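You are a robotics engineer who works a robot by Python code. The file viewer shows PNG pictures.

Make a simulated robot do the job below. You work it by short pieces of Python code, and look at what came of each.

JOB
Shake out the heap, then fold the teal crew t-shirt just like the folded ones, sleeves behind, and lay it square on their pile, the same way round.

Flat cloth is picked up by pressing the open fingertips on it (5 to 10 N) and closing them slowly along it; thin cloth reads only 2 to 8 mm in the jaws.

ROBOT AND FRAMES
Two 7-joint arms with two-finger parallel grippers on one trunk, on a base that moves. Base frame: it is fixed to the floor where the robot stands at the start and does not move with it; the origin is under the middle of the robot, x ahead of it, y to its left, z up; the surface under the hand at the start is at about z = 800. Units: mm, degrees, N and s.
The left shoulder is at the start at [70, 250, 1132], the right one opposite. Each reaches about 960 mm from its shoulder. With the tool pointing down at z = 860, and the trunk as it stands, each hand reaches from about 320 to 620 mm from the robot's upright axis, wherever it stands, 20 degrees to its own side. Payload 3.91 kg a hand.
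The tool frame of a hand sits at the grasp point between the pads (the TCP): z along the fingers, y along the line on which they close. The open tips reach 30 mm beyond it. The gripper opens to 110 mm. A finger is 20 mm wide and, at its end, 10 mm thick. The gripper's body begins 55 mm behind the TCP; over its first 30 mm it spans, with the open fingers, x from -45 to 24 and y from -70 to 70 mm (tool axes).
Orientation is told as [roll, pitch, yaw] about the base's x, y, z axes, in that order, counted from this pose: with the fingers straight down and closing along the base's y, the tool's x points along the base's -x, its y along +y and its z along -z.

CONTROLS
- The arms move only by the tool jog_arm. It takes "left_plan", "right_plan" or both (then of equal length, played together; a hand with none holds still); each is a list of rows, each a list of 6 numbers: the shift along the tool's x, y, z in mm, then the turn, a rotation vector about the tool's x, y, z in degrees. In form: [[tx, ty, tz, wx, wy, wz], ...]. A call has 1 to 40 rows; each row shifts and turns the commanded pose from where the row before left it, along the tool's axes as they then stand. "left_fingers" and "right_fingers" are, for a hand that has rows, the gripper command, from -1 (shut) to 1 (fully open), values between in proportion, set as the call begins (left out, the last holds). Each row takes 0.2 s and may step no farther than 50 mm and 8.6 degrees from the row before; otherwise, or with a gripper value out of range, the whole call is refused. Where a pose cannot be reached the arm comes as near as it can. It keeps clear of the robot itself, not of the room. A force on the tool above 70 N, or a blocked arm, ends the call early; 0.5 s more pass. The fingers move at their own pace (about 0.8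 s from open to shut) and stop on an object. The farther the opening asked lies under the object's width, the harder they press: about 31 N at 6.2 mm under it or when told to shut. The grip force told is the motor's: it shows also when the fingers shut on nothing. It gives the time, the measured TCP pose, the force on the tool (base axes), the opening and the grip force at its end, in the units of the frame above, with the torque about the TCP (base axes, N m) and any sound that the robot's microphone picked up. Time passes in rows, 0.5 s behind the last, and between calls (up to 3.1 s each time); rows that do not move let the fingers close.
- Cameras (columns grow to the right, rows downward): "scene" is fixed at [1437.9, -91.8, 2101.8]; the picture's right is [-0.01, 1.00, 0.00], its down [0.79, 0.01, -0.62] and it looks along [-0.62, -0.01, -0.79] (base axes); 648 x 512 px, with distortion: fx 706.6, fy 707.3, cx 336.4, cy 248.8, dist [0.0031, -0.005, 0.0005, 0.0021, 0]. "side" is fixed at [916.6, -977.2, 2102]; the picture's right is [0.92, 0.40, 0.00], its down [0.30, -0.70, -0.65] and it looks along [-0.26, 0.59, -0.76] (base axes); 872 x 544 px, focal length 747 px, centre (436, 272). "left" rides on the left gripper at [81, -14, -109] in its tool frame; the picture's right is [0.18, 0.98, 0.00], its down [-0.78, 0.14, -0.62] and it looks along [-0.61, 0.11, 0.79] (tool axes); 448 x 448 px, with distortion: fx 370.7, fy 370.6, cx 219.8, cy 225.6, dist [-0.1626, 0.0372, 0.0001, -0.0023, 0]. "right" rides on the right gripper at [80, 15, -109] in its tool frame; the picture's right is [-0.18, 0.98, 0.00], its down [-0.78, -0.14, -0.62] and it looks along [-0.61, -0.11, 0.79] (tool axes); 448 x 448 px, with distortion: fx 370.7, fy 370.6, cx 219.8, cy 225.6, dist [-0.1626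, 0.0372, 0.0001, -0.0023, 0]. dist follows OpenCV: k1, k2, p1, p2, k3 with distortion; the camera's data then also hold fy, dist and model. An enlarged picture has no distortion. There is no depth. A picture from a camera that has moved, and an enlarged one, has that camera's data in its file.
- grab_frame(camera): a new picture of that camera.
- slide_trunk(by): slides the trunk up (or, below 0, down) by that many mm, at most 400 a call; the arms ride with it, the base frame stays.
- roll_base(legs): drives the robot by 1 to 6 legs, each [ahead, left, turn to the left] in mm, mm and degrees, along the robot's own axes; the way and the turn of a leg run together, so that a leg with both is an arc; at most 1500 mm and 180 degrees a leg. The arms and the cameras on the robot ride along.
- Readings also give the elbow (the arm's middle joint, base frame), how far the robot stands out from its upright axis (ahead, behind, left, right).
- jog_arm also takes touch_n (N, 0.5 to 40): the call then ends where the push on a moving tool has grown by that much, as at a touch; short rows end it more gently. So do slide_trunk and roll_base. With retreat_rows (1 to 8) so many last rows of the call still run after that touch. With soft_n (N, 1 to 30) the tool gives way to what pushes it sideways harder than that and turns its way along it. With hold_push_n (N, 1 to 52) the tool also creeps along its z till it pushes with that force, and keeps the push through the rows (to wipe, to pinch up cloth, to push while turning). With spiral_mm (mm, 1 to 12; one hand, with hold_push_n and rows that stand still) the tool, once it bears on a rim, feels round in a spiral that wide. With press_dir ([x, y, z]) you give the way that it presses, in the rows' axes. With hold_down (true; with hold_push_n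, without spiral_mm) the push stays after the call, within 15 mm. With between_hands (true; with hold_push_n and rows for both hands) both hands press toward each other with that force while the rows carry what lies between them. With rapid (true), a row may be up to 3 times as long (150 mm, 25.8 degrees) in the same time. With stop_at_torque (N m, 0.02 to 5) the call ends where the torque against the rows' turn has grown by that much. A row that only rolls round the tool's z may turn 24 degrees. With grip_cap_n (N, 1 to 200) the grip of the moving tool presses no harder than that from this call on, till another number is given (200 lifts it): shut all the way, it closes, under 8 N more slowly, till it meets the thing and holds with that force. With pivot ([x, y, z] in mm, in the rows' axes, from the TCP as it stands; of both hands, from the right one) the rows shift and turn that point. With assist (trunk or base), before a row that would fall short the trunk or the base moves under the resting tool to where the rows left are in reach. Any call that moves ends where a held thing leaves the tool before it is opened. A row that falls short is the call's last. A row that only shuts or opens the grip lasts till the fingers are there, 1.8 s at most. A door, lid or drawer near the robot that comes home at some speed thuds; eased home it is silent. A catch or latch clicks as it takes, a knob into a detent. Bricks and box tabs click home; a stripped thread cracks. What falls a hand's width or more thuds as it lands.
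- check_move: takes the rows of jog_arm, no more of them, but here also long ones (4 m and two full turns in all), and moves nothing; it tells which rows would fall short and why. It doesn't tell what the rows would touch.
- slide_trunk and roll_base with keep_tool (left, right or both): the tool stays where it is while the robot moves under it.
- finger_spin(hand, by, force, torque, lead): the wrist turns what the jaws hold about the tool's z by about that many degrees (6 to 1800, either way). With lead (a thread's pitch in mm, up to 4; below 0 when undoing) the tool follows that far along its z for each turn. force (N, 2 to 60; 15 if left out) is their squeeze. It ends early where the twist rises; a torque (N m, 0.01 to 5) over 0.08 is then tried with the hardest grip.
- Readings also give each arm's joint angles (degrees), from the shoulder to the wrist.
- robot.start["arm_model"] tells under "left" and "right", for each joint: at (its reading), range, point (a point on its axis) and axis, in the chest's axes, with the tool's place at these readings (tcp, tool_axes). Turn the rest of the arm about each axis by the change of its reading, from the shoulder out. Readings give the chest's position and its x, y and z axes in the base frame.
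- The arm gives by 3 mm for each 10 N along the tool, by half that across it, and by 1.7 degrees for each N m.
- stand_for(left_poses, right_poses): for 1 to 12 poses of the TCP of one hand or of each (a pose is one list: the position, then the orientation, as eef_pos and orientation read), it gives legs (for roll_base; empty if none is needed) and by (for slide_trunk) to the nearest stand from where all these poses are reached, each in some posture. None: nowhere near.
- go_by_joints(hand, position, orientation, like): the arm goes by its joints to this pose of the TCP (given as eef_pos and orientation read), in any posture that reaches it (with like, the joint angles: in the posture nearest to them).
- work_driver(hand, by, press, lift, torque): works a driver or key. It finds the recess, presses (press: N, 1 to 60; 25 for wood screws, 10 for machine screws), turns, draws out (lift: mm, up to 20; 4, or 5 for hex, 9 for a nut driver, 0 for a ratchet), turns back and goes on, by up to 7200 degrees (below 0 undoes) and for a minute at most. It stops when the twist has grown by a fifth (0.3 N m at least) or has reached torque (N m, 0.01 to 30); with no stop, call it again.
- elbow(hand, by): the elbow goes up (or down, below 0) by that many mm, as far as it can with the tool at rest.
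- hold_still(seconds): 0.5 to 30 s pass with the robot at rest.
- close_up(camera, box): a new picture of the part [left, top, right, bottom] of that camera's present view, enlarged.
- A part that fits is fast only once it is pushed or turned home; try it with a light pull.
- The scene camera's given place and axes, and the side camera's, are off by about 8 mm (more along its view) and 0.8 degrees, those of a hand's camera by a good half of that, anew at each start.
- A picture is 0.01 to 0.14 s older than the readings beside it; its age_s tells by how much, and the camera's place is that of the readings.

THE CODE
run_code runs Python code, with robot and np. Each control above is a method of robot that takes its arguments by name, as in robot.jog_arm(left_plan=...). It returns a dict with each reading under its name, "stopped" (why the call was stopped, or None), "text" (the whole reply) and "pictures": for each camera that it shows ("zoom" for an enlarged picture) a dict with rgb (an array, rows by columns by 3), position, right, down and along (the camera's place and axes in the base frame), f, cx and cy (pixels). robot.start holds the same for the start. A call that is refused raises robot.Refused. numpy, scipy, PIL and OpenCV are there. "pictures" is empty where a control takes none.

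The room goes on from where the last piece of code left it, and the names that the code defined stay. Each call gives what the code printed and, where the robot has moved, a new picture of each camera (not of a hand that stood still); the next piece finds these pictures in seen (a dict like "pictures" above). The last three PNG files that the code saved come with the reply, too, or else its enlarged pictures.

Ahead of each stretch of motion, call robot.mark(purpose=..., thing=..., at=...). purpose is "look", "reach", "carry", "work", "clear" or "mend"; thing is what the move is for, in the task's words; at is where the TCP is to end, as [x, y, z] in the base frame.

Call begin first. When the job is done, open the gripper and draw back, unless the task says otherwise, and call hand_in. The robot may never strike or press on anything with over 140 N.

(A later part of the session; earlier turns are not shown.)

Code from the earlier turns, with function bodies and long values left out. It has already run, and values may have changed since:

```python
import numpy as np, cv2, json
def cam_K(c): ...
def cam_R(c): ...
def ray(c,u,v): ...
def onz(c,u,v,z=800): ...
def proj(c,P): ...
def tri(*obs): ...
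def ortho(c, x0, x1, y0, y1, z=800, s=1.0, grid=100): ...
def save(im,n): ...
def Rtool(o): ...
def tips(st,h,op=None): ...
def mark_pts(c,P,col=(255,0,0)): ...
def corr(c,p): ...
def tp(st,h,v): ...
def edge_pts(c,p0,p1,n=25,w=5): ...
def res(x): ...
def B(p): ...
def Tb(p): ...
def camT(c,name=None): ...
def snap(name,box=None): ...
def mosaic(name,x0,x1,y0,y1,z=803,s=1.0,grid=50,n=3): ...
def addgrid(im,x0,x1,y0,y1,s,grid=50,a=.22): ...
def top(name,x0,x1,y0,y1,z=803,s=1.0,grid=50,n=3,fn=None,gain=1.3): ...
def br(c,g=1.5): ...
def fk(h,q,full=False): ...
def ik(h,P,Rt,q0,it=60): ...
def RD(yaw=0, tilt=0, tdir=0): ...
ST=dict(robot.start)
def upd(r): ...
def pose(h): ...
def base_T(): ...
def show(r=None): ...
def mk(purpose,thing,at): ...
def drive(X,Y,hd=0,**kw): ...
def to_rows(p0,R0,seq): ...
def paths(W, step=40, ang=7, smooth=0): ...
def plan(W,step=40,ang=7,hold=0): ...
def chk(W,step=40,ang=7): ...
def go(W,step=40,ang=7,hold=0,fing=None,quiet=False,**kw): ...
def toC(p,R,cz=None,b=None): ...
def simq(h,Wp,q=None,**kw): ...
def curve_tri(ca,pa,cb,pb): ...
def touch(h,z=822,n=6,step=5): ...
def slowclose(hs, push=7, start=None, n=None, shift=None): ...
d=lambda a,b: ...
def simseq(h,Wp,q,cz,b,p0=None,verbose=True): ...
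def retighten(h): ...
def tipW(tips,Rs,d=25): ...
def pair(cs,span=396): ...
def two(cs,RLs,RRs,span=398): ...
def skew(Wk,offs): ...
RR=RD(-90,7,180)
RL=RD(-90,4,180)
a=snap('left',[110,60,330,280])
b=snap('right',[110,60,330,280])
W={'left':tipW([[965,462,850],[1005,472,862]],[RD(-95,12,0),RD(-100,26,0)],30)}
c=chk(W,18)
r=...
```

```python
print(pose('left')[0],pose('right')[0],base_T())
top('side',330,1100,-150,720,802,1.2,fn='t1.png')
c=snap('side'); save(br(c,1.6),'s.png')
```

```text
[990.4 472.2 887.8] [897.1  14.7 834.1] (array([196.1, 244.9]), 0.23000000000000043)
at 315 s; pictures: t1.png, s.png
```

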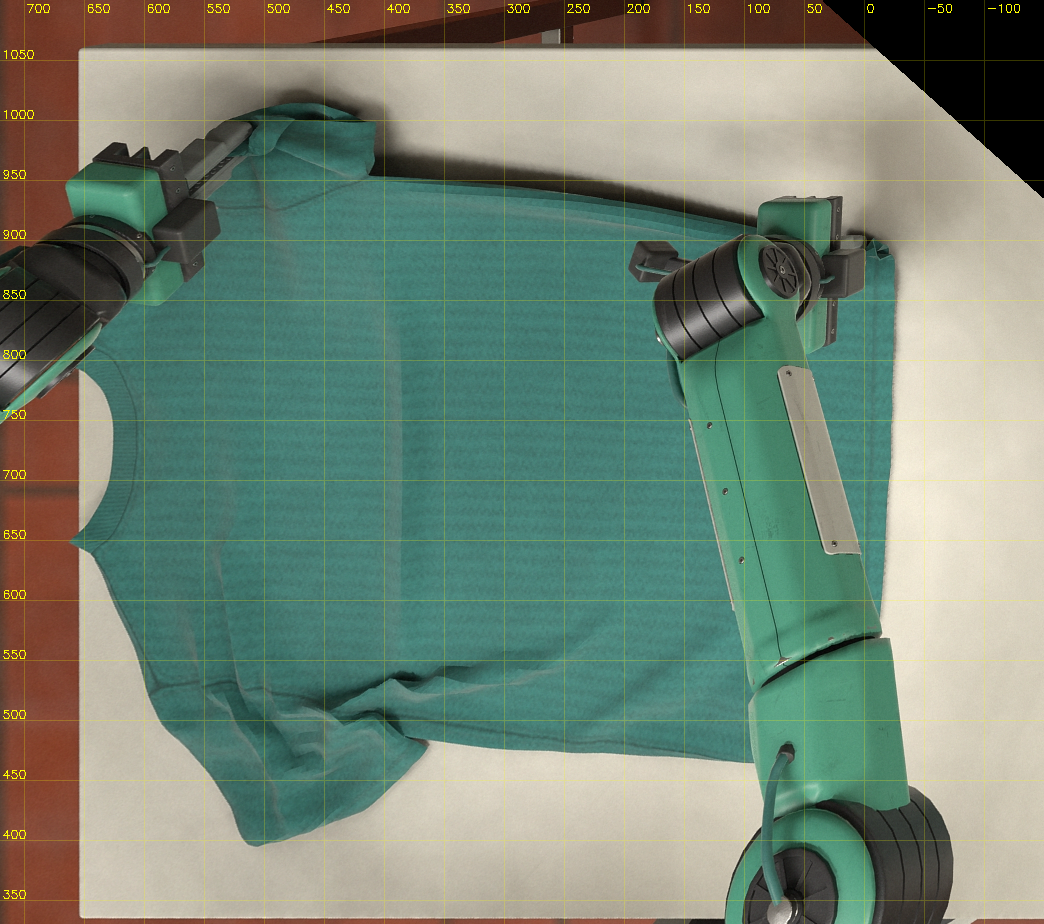

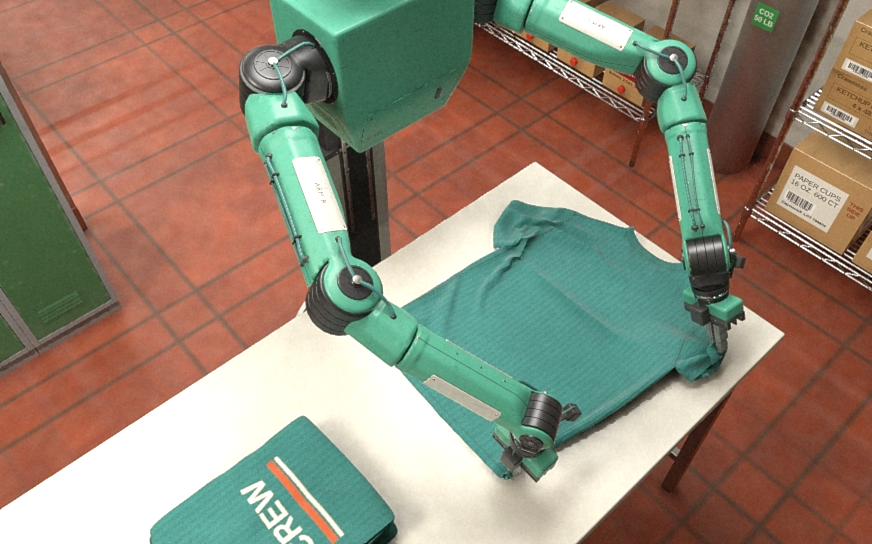

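```python
cl=snap('left');cr=snap('right');cs=snap('scene')
from PIL import Image
im=np.hstack([br(cl,1.5),br(cr,1.5)]);save(np.array(Image.fromarray(im).resize((1792,896),Image.LANCZOS)),'h.png')
top('scene',330,1100,-150,720,802,1.2,fn='t2.png',gain=1.6)
```

```text
at 315 s; pictures: h.png, t2.png
```

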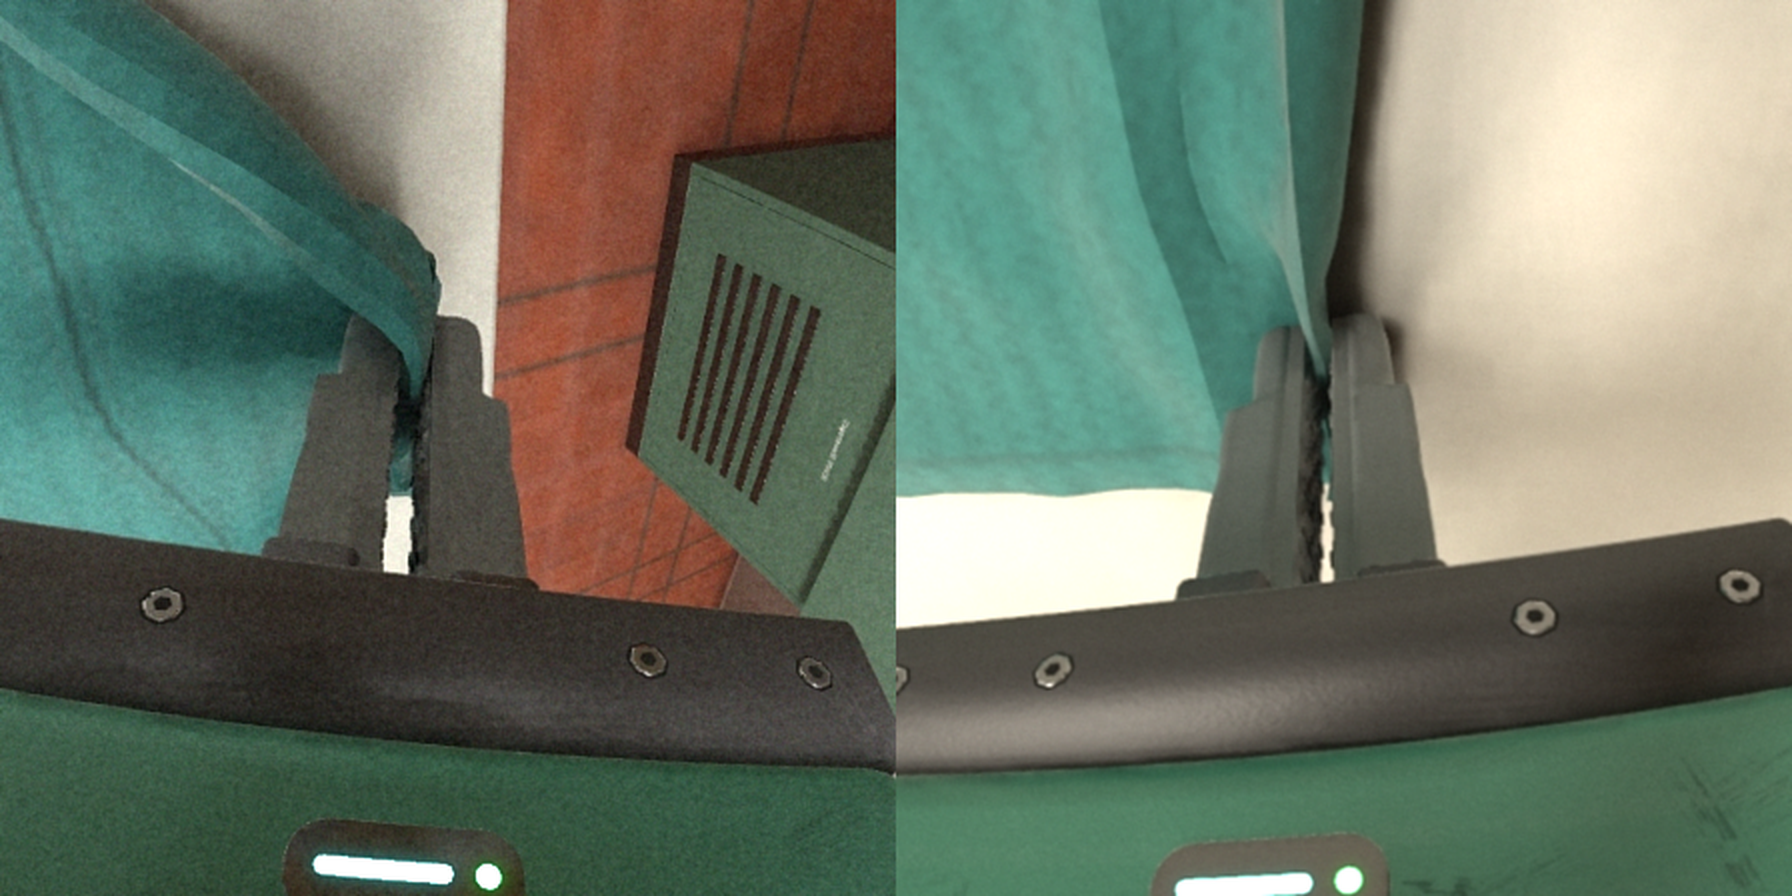

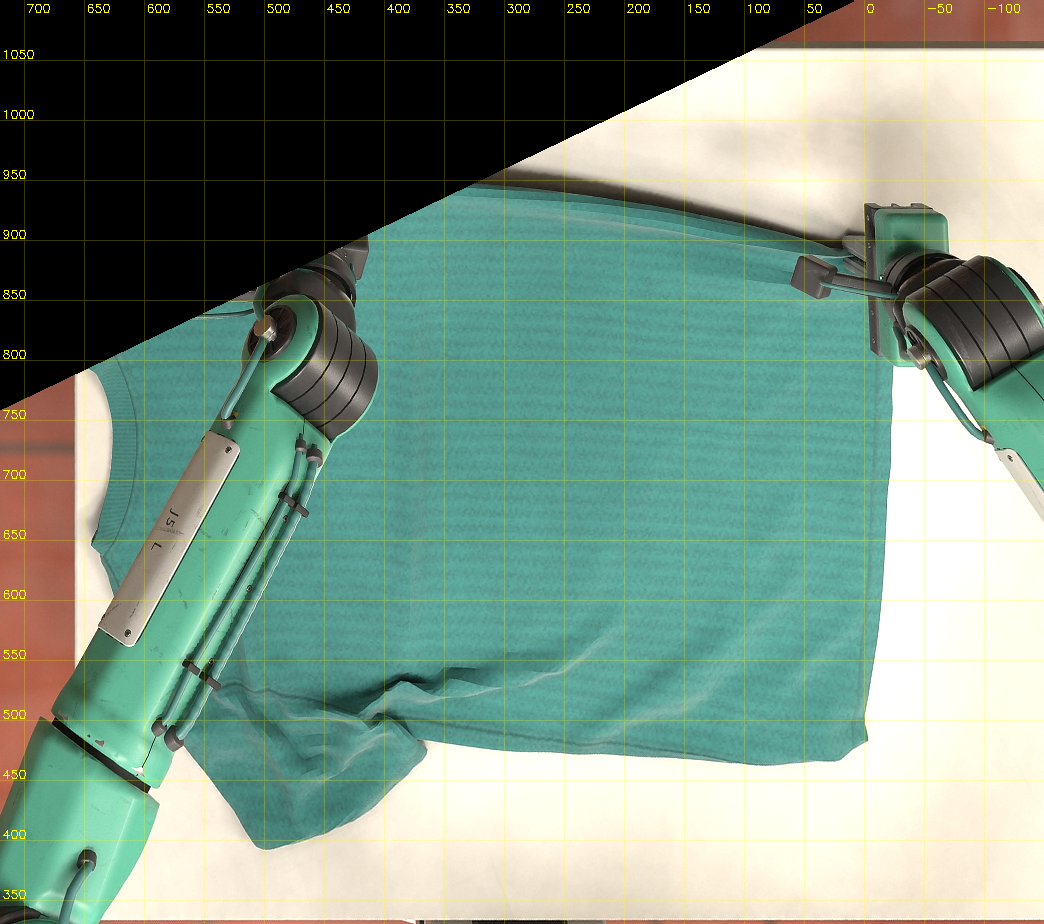

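```python
tl=[(965,474,912),(905,477,942),(845,480,945),(785,482,918),(738,484,876),(712,485,840)]
tr=[(887,15,835),(860,16,860),(828,18,866),(800,19,856),(782,20,840),(772,21,826)]
RL=[RD(-99,26,0),RD(-98,27,0),RD(-97,29,0),RD(-96,32,0),RD(-95,35,0),RD(-94,38,0)]
RR=[RD(-90,0,0),RD(-91,9,0),RD(-92,18,0),RD(-92,26,0),RD(-92.5,33,0),RD(-92.5,38,0)]
W={'left':tipW(tl,RL),'right':tipW(tr,RR)}
c=chk(W,22,5)
if 'every row' in c['text']:
    mk('work','fold the far side and sleeve in',W['left'][-1][0])
    go(W,22,5)
    top('side',330,1100,-150,720,805,1.2,fn='t1.png',gain=1.6)
    top('scene',330,1100,-150,720,805,1.2,fn='t2.png',gain=1.6)
```

```text
rows 20
right hand would fall short: row 20 (row 20: joint 5 at its end (1 is at the shoulder); short by 4.0 mm and 1.0 degrees; another posture of the arm reaches the last pose; with assist the robot looks for a place from which the rows are in reach)
at 315 s; pictures: scene, side
```

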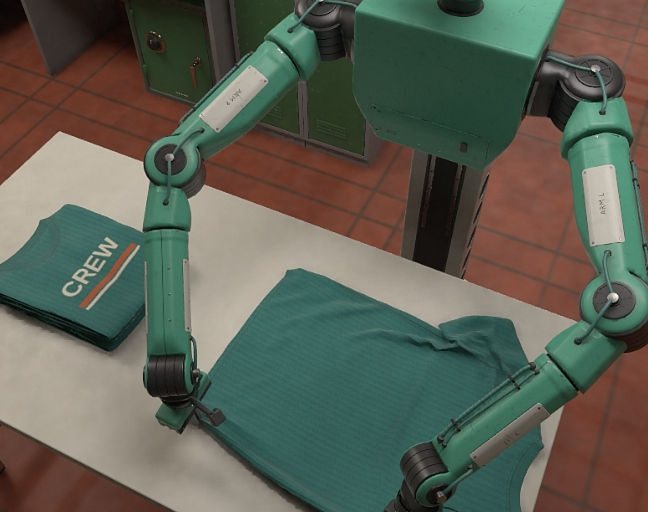

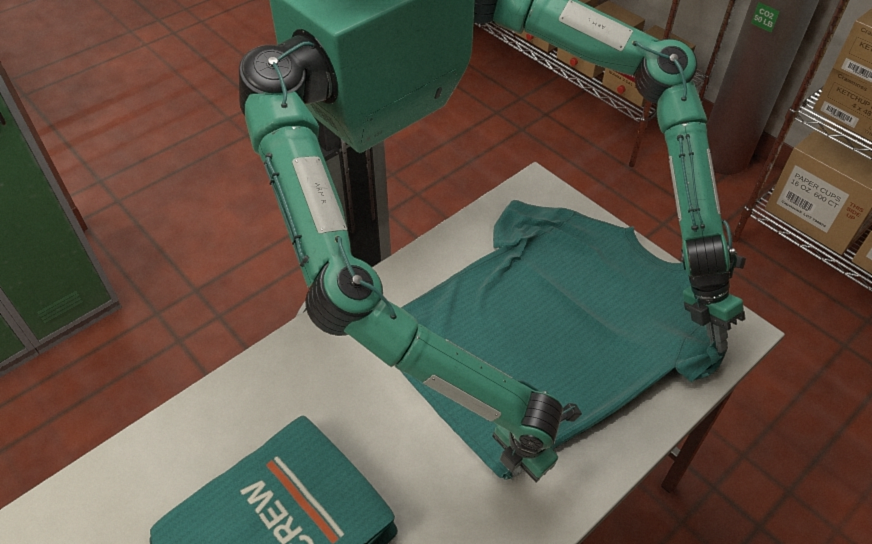

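```python
show()
RR=[RD(-90,0,0),RD(-91,8,0),RD(-92,16,0),RD(-92,22,0),RD(-92.5,27,0),RD(-92.5,30,0)]
W={'left':tipW(tl,RL),'right':tipW(tr,RR)}
c=chk(W,22,5)
if 'every row' in c['text']:
    mk('work','fold the far side and sleeve in',W['left'][-1][0])
    go(W,22,5)
    top('side',330,1100,-150,720,805,1.2,fn='t1.png',gain=1.6)
    top('scene',330,1100,-150,720,805,1.2,fn='t2.png',gain=1.6)
```

```text
left [990.4 472.2 887.8] z [0.45, -0.0, -0.9] y [0.88, -0.18, 0.44] F [-0.4 -0.7 -1. ] open 5.1 grip 31.3 q [78, 25, -112, 60, 71, -41, -50] elb [ 625.6  647.2 1238. ]
right [897.1  14.7 834.1] z [-0.12, 0.0, -0.99] y [0.99, -0.0, -0.12] F [ 0.2 -0.4  4.4] open 3.9 grip 6.3 q [71, 22, -104, 50, -87, 69, -61] elb [ 621.  -136.9 1193.9]
base (array([196.1, 244.9]), 0.23000000000000043) chest z 1320.1 t 314.5
rows 20
every row is in reach
left [697.  484.3 861.2] z [0.62, 0.0, -0.79] y [0.79, -0.07, 0.61] F [ 0.4 -0.2 -0.8] open 5.1 grip 31.0 q [69, 50, -119, 117, 9, -61, 10] elb [ 513.8  789.6 1213.1]
right [759.2  20.9 846.3] z [0.5, -0.0, -0.87] y [0.87, -0.04, 0.5] F [-0.5 -0.3 -0.8] open 3.9 grip 6.2 q [68, 45, -111, 105, -152, 55, 2] elb [ 538.4 -272.7 1203.2]
base (array([196.1, 244.9]), 0.23000000000000043) chest z 1319.0 t 319.7
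at 320 s; pictures: scene, right, left, side, t1.png, t2.png
```

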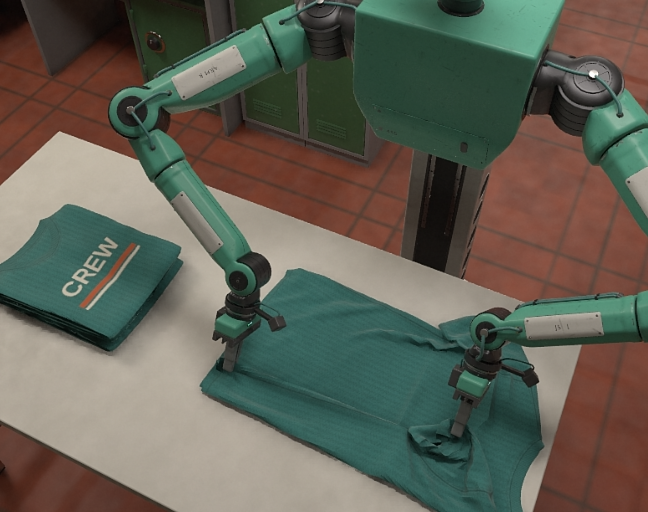

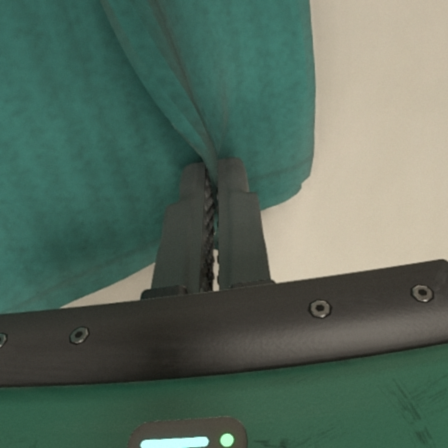

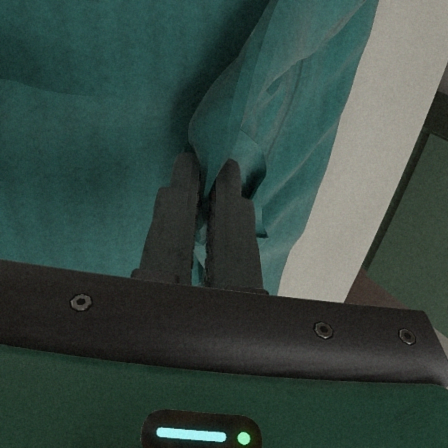

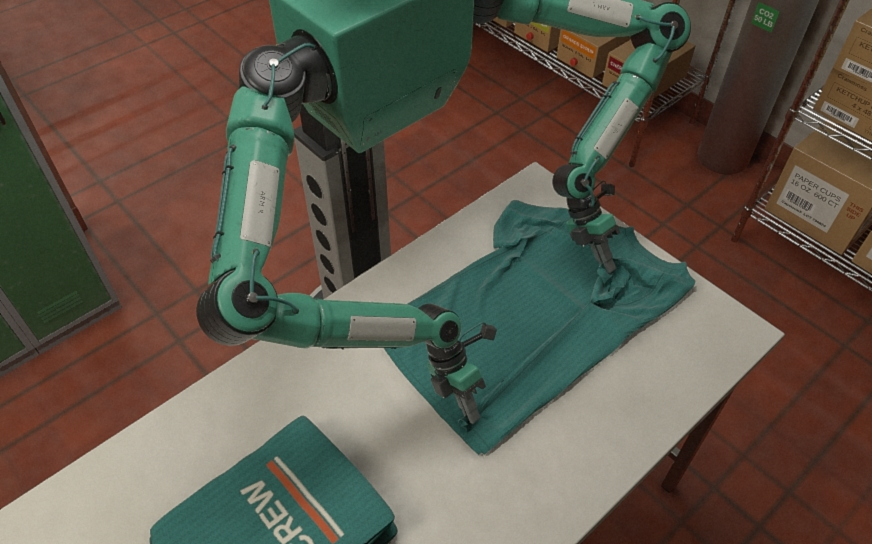

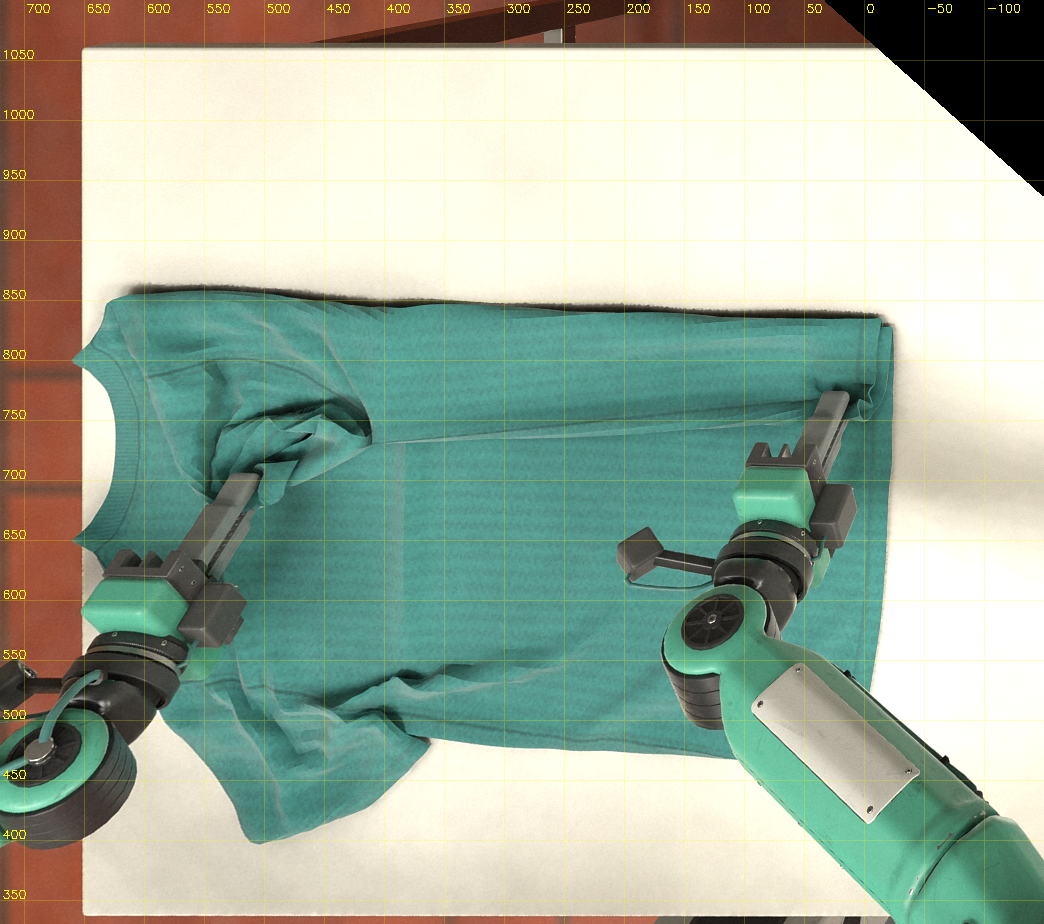

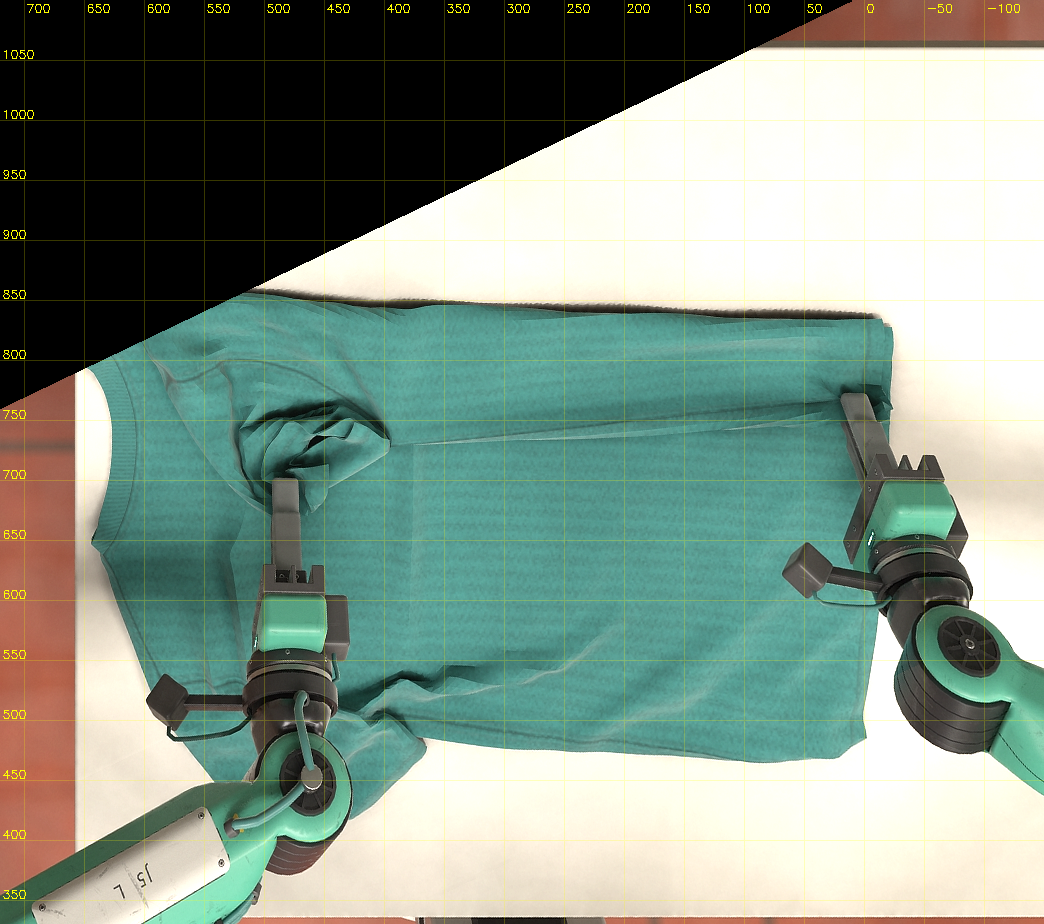

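```python
c1=snap('side',[570,240,670,330]);save(br(c1,2.0),'z1.png')
c2=snap('scene',[395,395,505,495]);save(br(c2,2.0),'z2.png')
cl=snap('left');save(np.array(Image.fromarray(br(cl,2.0)).resize((896,896),Image.LANCZOS)),'h.png')
```

```text
at 320 s; pictures: z1.png, z2.png, h.png
```

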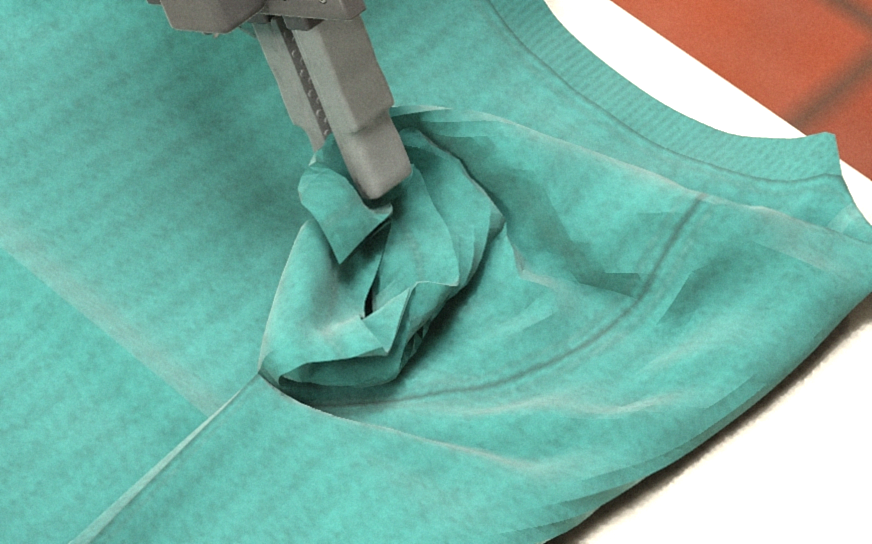

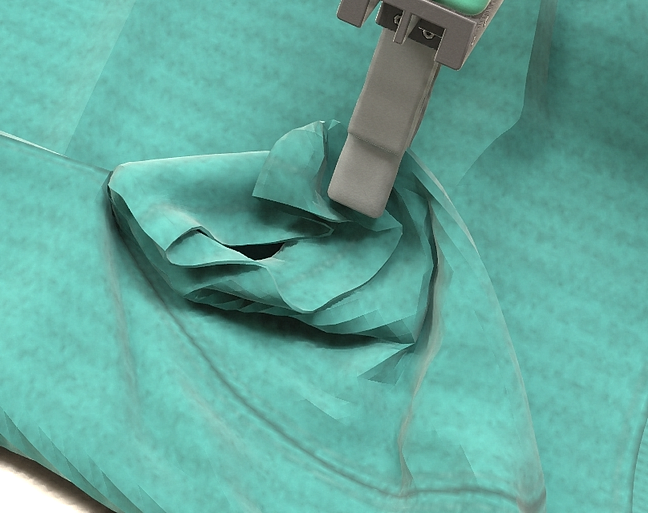

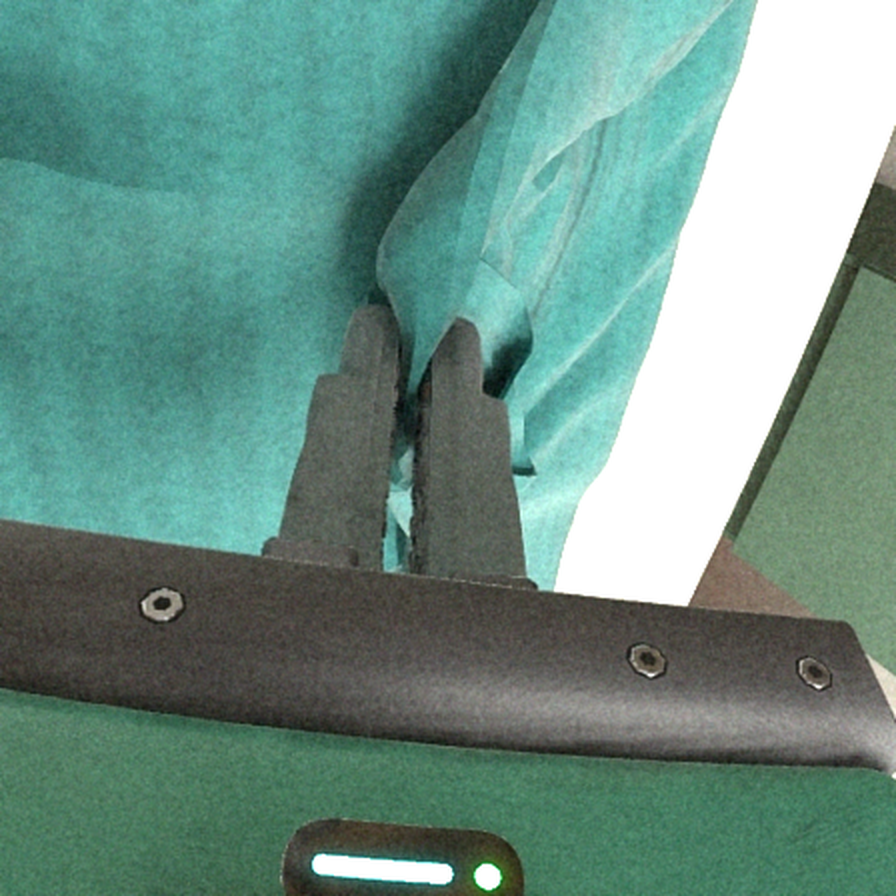

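```python
for n,a,b in [('pt',(340,262),(253,195)),('armpit',(262,372),(110,172)),('lip1',(388,352),(167,257)),('lip2',(362,320),(200,228)),('lip3',(415,283),(272,257)),('lip4',(457,282),(315,310)),('root',(503,222),(415,343)),('c',(412,168),(402,228)),('sh',(700,200),(545,500))]:
    print(n,tri((c1,*a),(c2,*b)))
```

```text
pt (array([729.3, 448.8, 837. ]), [0.3, 0.3])
armpit (array([739.2, 396.8, 827.1]), [0.4, 0.4])
lip1 (array([767. , 428.9, 838.6]), [0.9, 0.9])
lip2 (array([750.2, 435.6, 835.6]), [1.2, 1.2])
lip3 (array([750.7, 463.3, 835.7]), [2.4, 2.4])
lip4 (array([756.6, 484.1, 823.4]), [1.7, 1.7])
root (array([749.7, 521.4, 819.7]), [0.5, 0.5])
c (array([717.9, 502.8, 837.1]), [0.5, 0.5])
sh (array([790. , 581.2, 824.5]), [3.4, 3.4])
at 320 s; pictures: none, as the robot has not moved
```

```python
RLf=RD(-94,38,0);RRf=RD(-92.5,30,0)
W={'left':tipW([(706,485,822)],[RLf]),'right':tipW([(765,21,816)],[RRf])}
c=chk(W,10,5)
go(W,10,5,quiet=True)
pl,_=pose('left');pr,_=pose('right')
mk('clear','far side of the shirt',pl+[-20,0,70])
go({'left':[(pl,RLf)],'right':[(pr,RRf)]},hold=1,fing={'left':24,'right':24},quiet=True)
W={'left':[(pl+[-28,0,18],RLf),(pl+[-30,-8,60],RD(-95,22,0)),(pl+[10,-20,75],RD(-95,8,0))],
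   'right':[(pr+[-26,0,16],RRf),(pr+[-50,0,45],RD(-92,20,0)),(pr+[-90,0,75],RD(-90,8,0))]}
c=chk(W,25,7)
go(W,25,7)
top('side',330,1100,-150,720,808,1.2,fn='t1.png',gain=1.4)
c1=snap('side',[570,240,670,330]);save(br(c1,1.8),'z1.png')
c2=snap('scene',[395,395,505,495]);save(br(c2,1.8),'z2.png')
```

```text
rows 3
every row is in reach
rows 7
every row is in reach
left [700.1 464.4 917.3] z [0.14, -0.0, -0.99] y [0.99, -0.09, 0.14] F [-0.  -0.2 -0.8] open 23.9 grip 0.2 q [84, 46, -118, 113, 63, -60, -19] elb [ 552.7  769.6 1282.9]
right [661.6  20.1 909.2] z [0.13, 0.0, -0.99] y [0.99, 0.0, 0.13] F [-0.1 -0.2 -0.1] open 23.7 grip 0.0 q [78, 50, -113, 118, -122, 64, -11] elb [ 528.8 -299.3 1257. ]
base (array([196.1, 244.9]), 0.23000000000000043) chest z 1320.3 t 324.5
at 325 s; pictures: scene, right, left, side, t1.png, z1.png, z2.png
```

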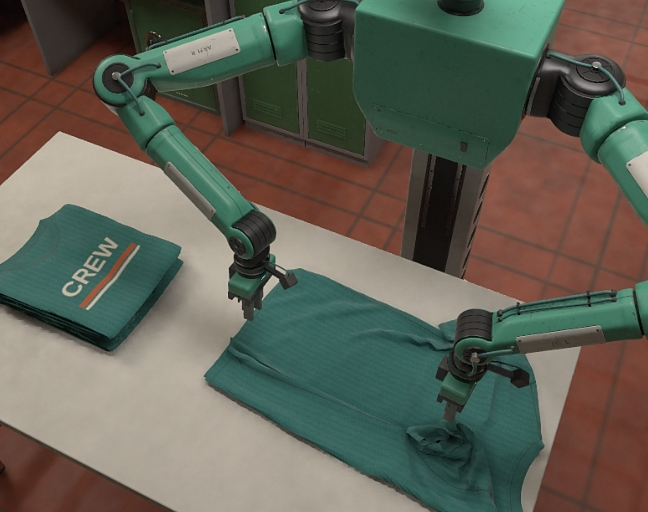

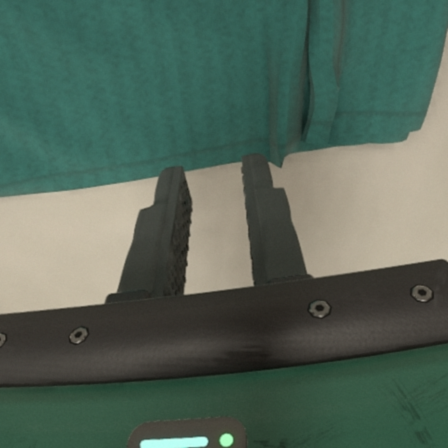

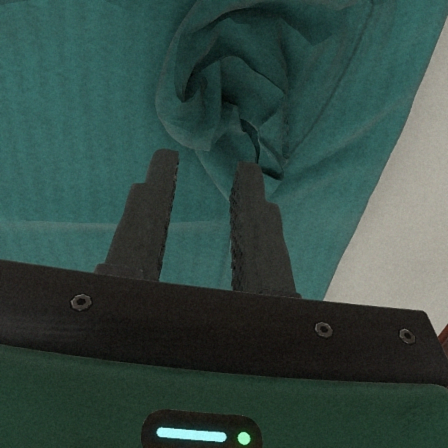

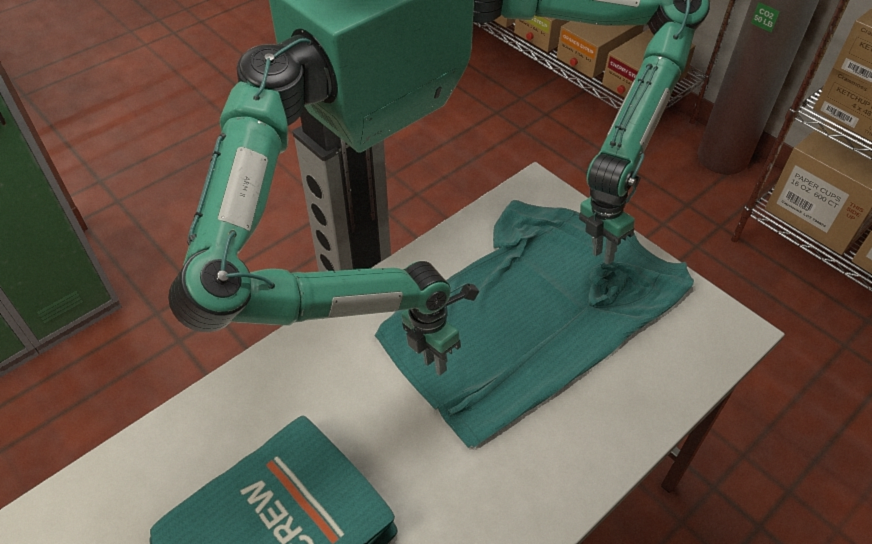

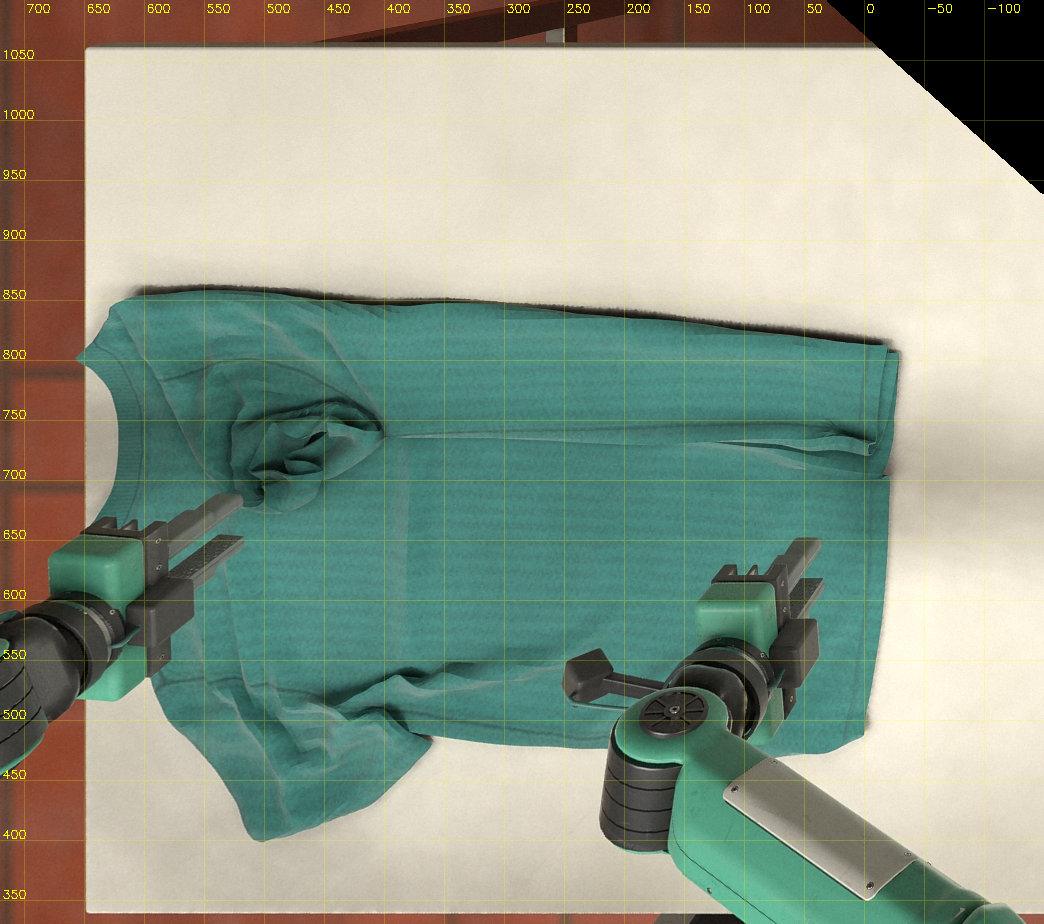

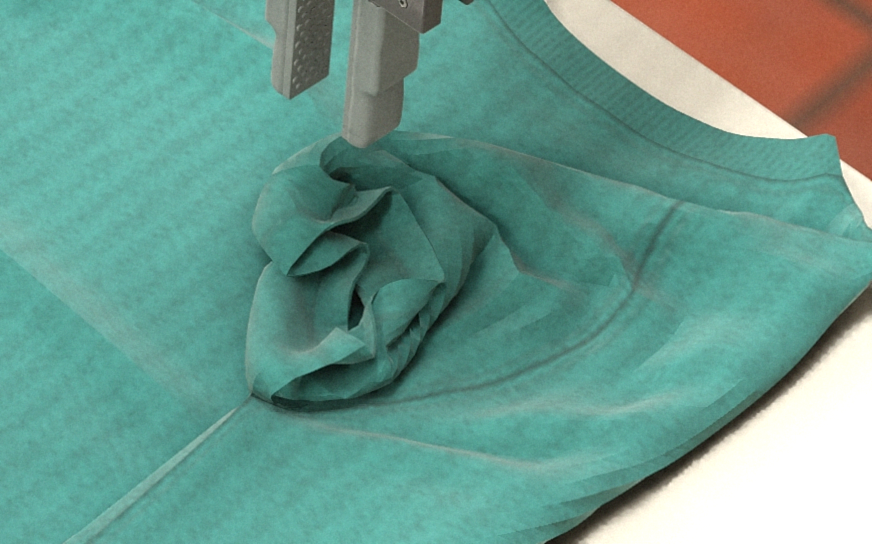

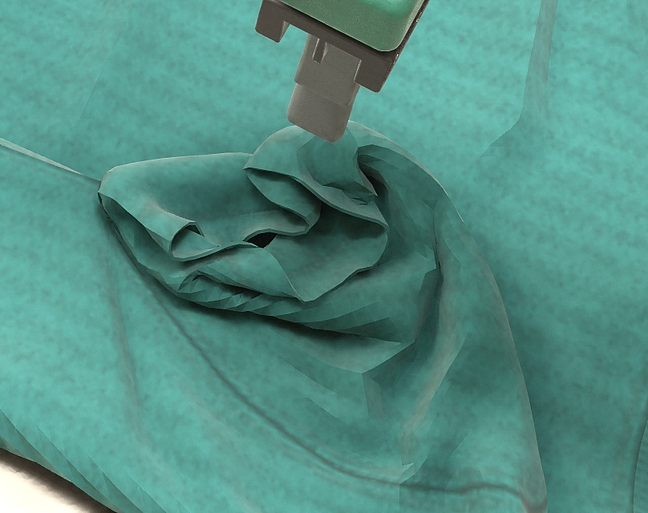

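```python
for n,a,b in [('pt',(288,274),(245,167)),('armpit',(252,395),(100,190)),('lowc',(368,352),(172,255)),('lowc2',(340,328),(196,224)),('lip3',(398,280),(272,250)),('lip4',(443,283),(303,300)),('top',(392,188),(386,222)),('top2',(355,185),(376,193)),('inner',(366,245),(305,232)),('root',(497,228),(415,343)),('ridge',(335,140),(358,150))]:
    print(n,tri((c1,*a),(c2,*b)))
top('scene',600,880,330,660,822,3,grid=20,fn='t2.png',gain=1.9)
top('side',600,880,330,660,822,3,grid=20,fn='t1.png',gain=1.9)
cl=snap('left');save(np.array(Image.fromarray(br(cl,2.4)).resize((896,896),Image.LANCZOS)),'h.png')
```

```text
pt (array([713.9, 441.4, 822.8]), [1.0, 1.0])
armpit (array([739.9, 394.9, 814.1]), [0.9, 0.9])
lowc (array([760.2, 429.7, 829.7]), [0.2, 0.2])
lowc2 (array([744.5, 433.2, 826.8]), [0.6, 0.6])
lip3 (array([745.3, 462.3, 832. ]), [1.4, 1.4])
lip4 (array([754.6, 479. , 824.4]), [1.0, 1.0])
top (array([715.1, 496.6, 829. ]), [1.3, 1.3])
top2 (array([704.3, 489.4, 826.5]), [1.0, 1.0])
inner (array([727. , 470.8, 824.7]), [1.2, 1.2])
root (array([747.8, 521.4, 815. ]), [0.8, 0.8])
ridge (array([700.3, 478.6, 852.6]), [2.4, 2.4])
at 325 s; pictures: t2.png, t1.png, h.png
```

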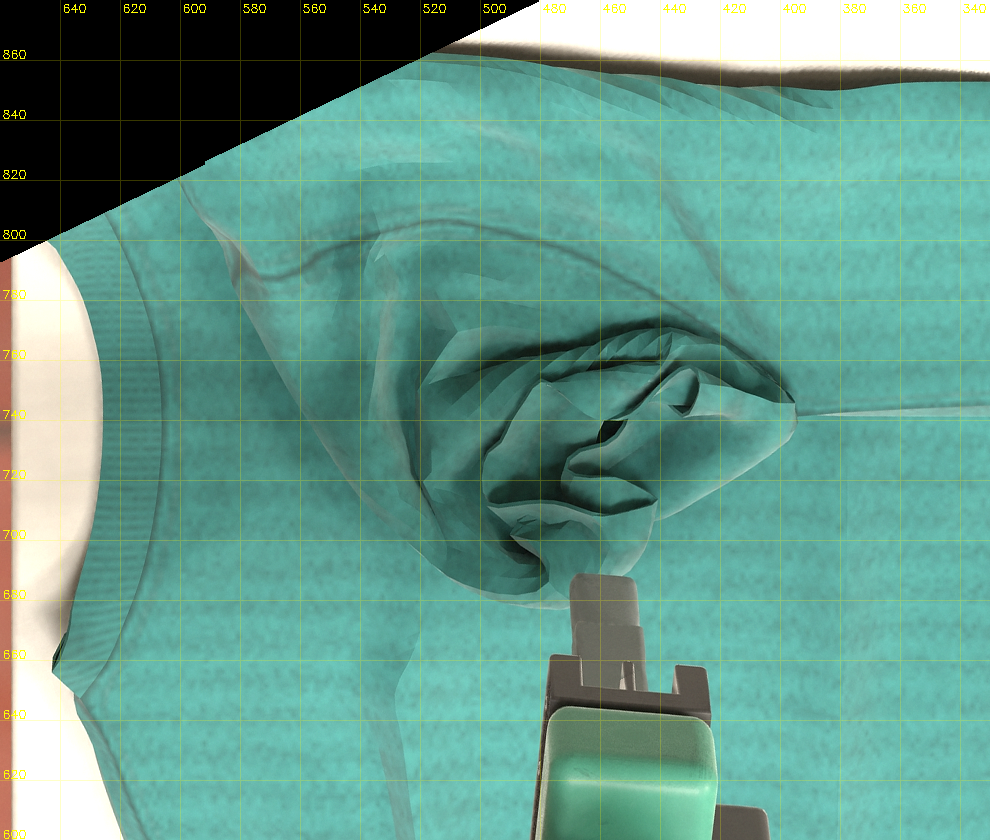

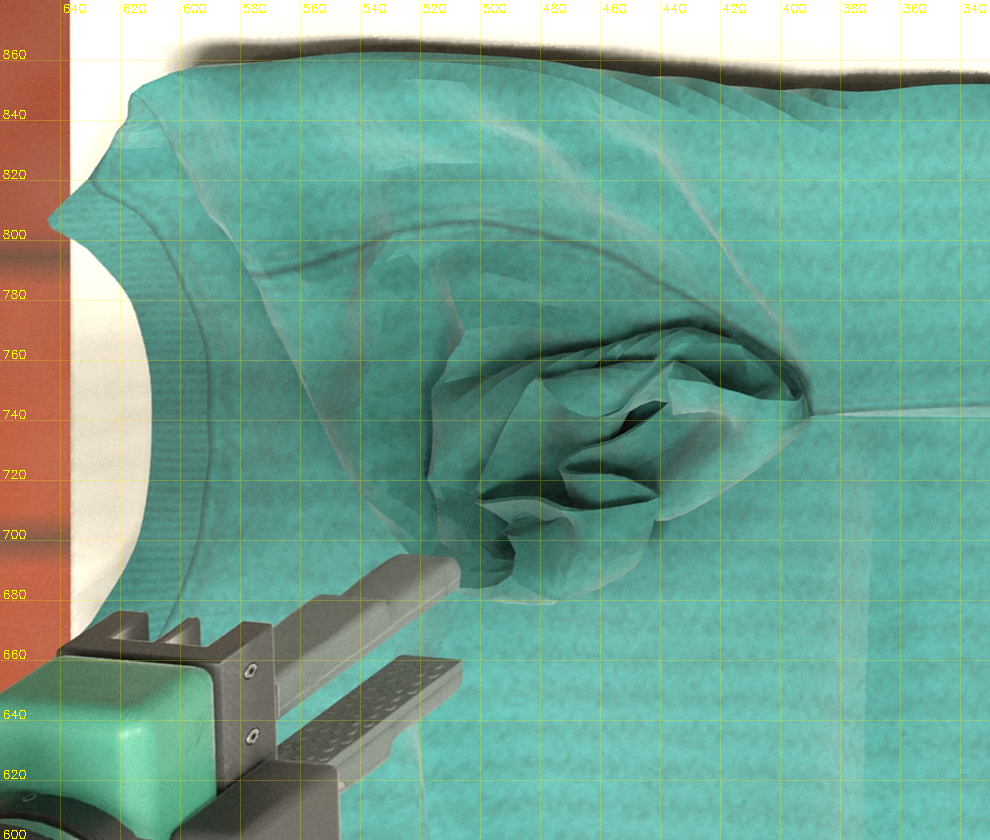

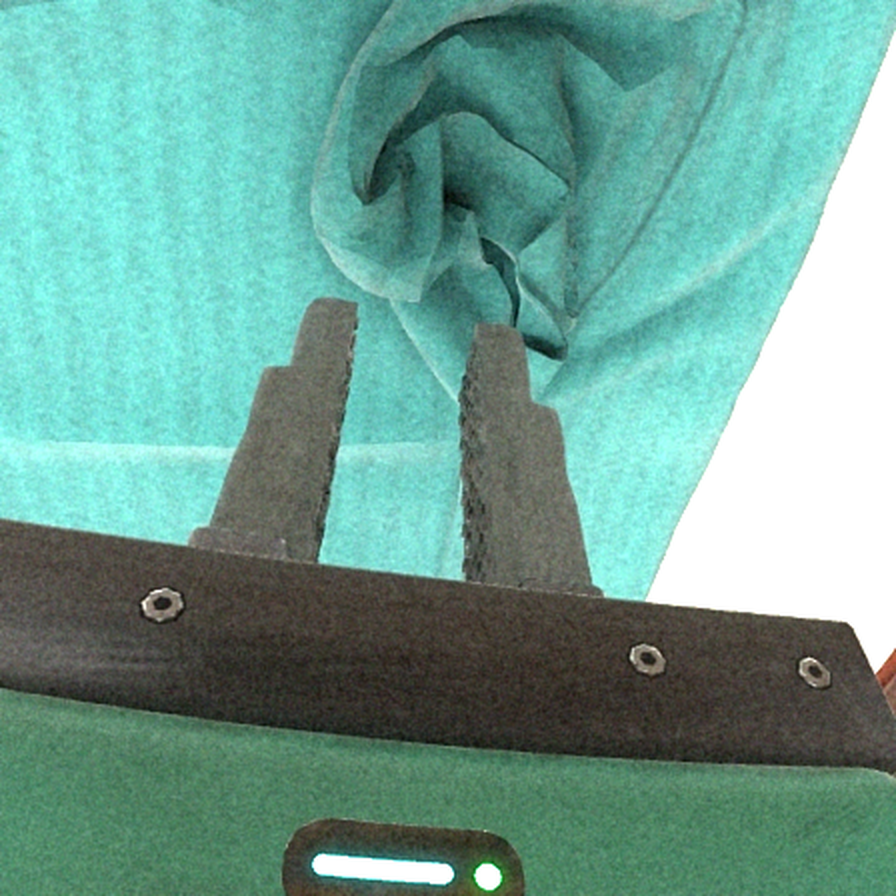

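```python
R=RD(-58,0,0)
W={'left':[((728,460,885),RD(-66,2,0)),((739,458,862),R),((739,458,846),R)]}
c=chk(W,[25,20,10],8)
mk('reach','cuff of the far sleeve',(739,458,846))
go(W,[25,20,10],8,fing={'left':48},quiet=True)
go({'left':[pose('left')]},hold=1,fing={'left':0})
c1=snap('side',[560,240,660,330]);save(br(c1,1.8),'z1.png')
c2=snap('scene',[385,385,495,485]);save(br(c2,1.8),'z2.png')
```

```text
rows 8
every row is in reach
left [738.4 458.9 846.2] z [-0.0, 0.0, -1.0] y [0.85, 0.53, -0.0] F [ 0.2 -0.2 -0.4] open 3.5 grip 31.5 q [76, 39, -114, 95, 74, -59, 5] elb [ 576.   731.  1232.9]
right [662.2  20.5 908.8] z [0.13, 0.0, -0.99] y [0.99, 0.0, 0.13] F [-0.1 -0.4 -0.3] open 23.7 grip 0.1 q [78, 50, -113, 118, -122, 64, -11] elb [ 528.7 -299.3 1256. ]
base (array([196.1, 244.9]), 0.23000000000000043) chest z 1319.1 t 328.7
at 329 s; pictures: scene, left, side, z1.png, z2.png
```

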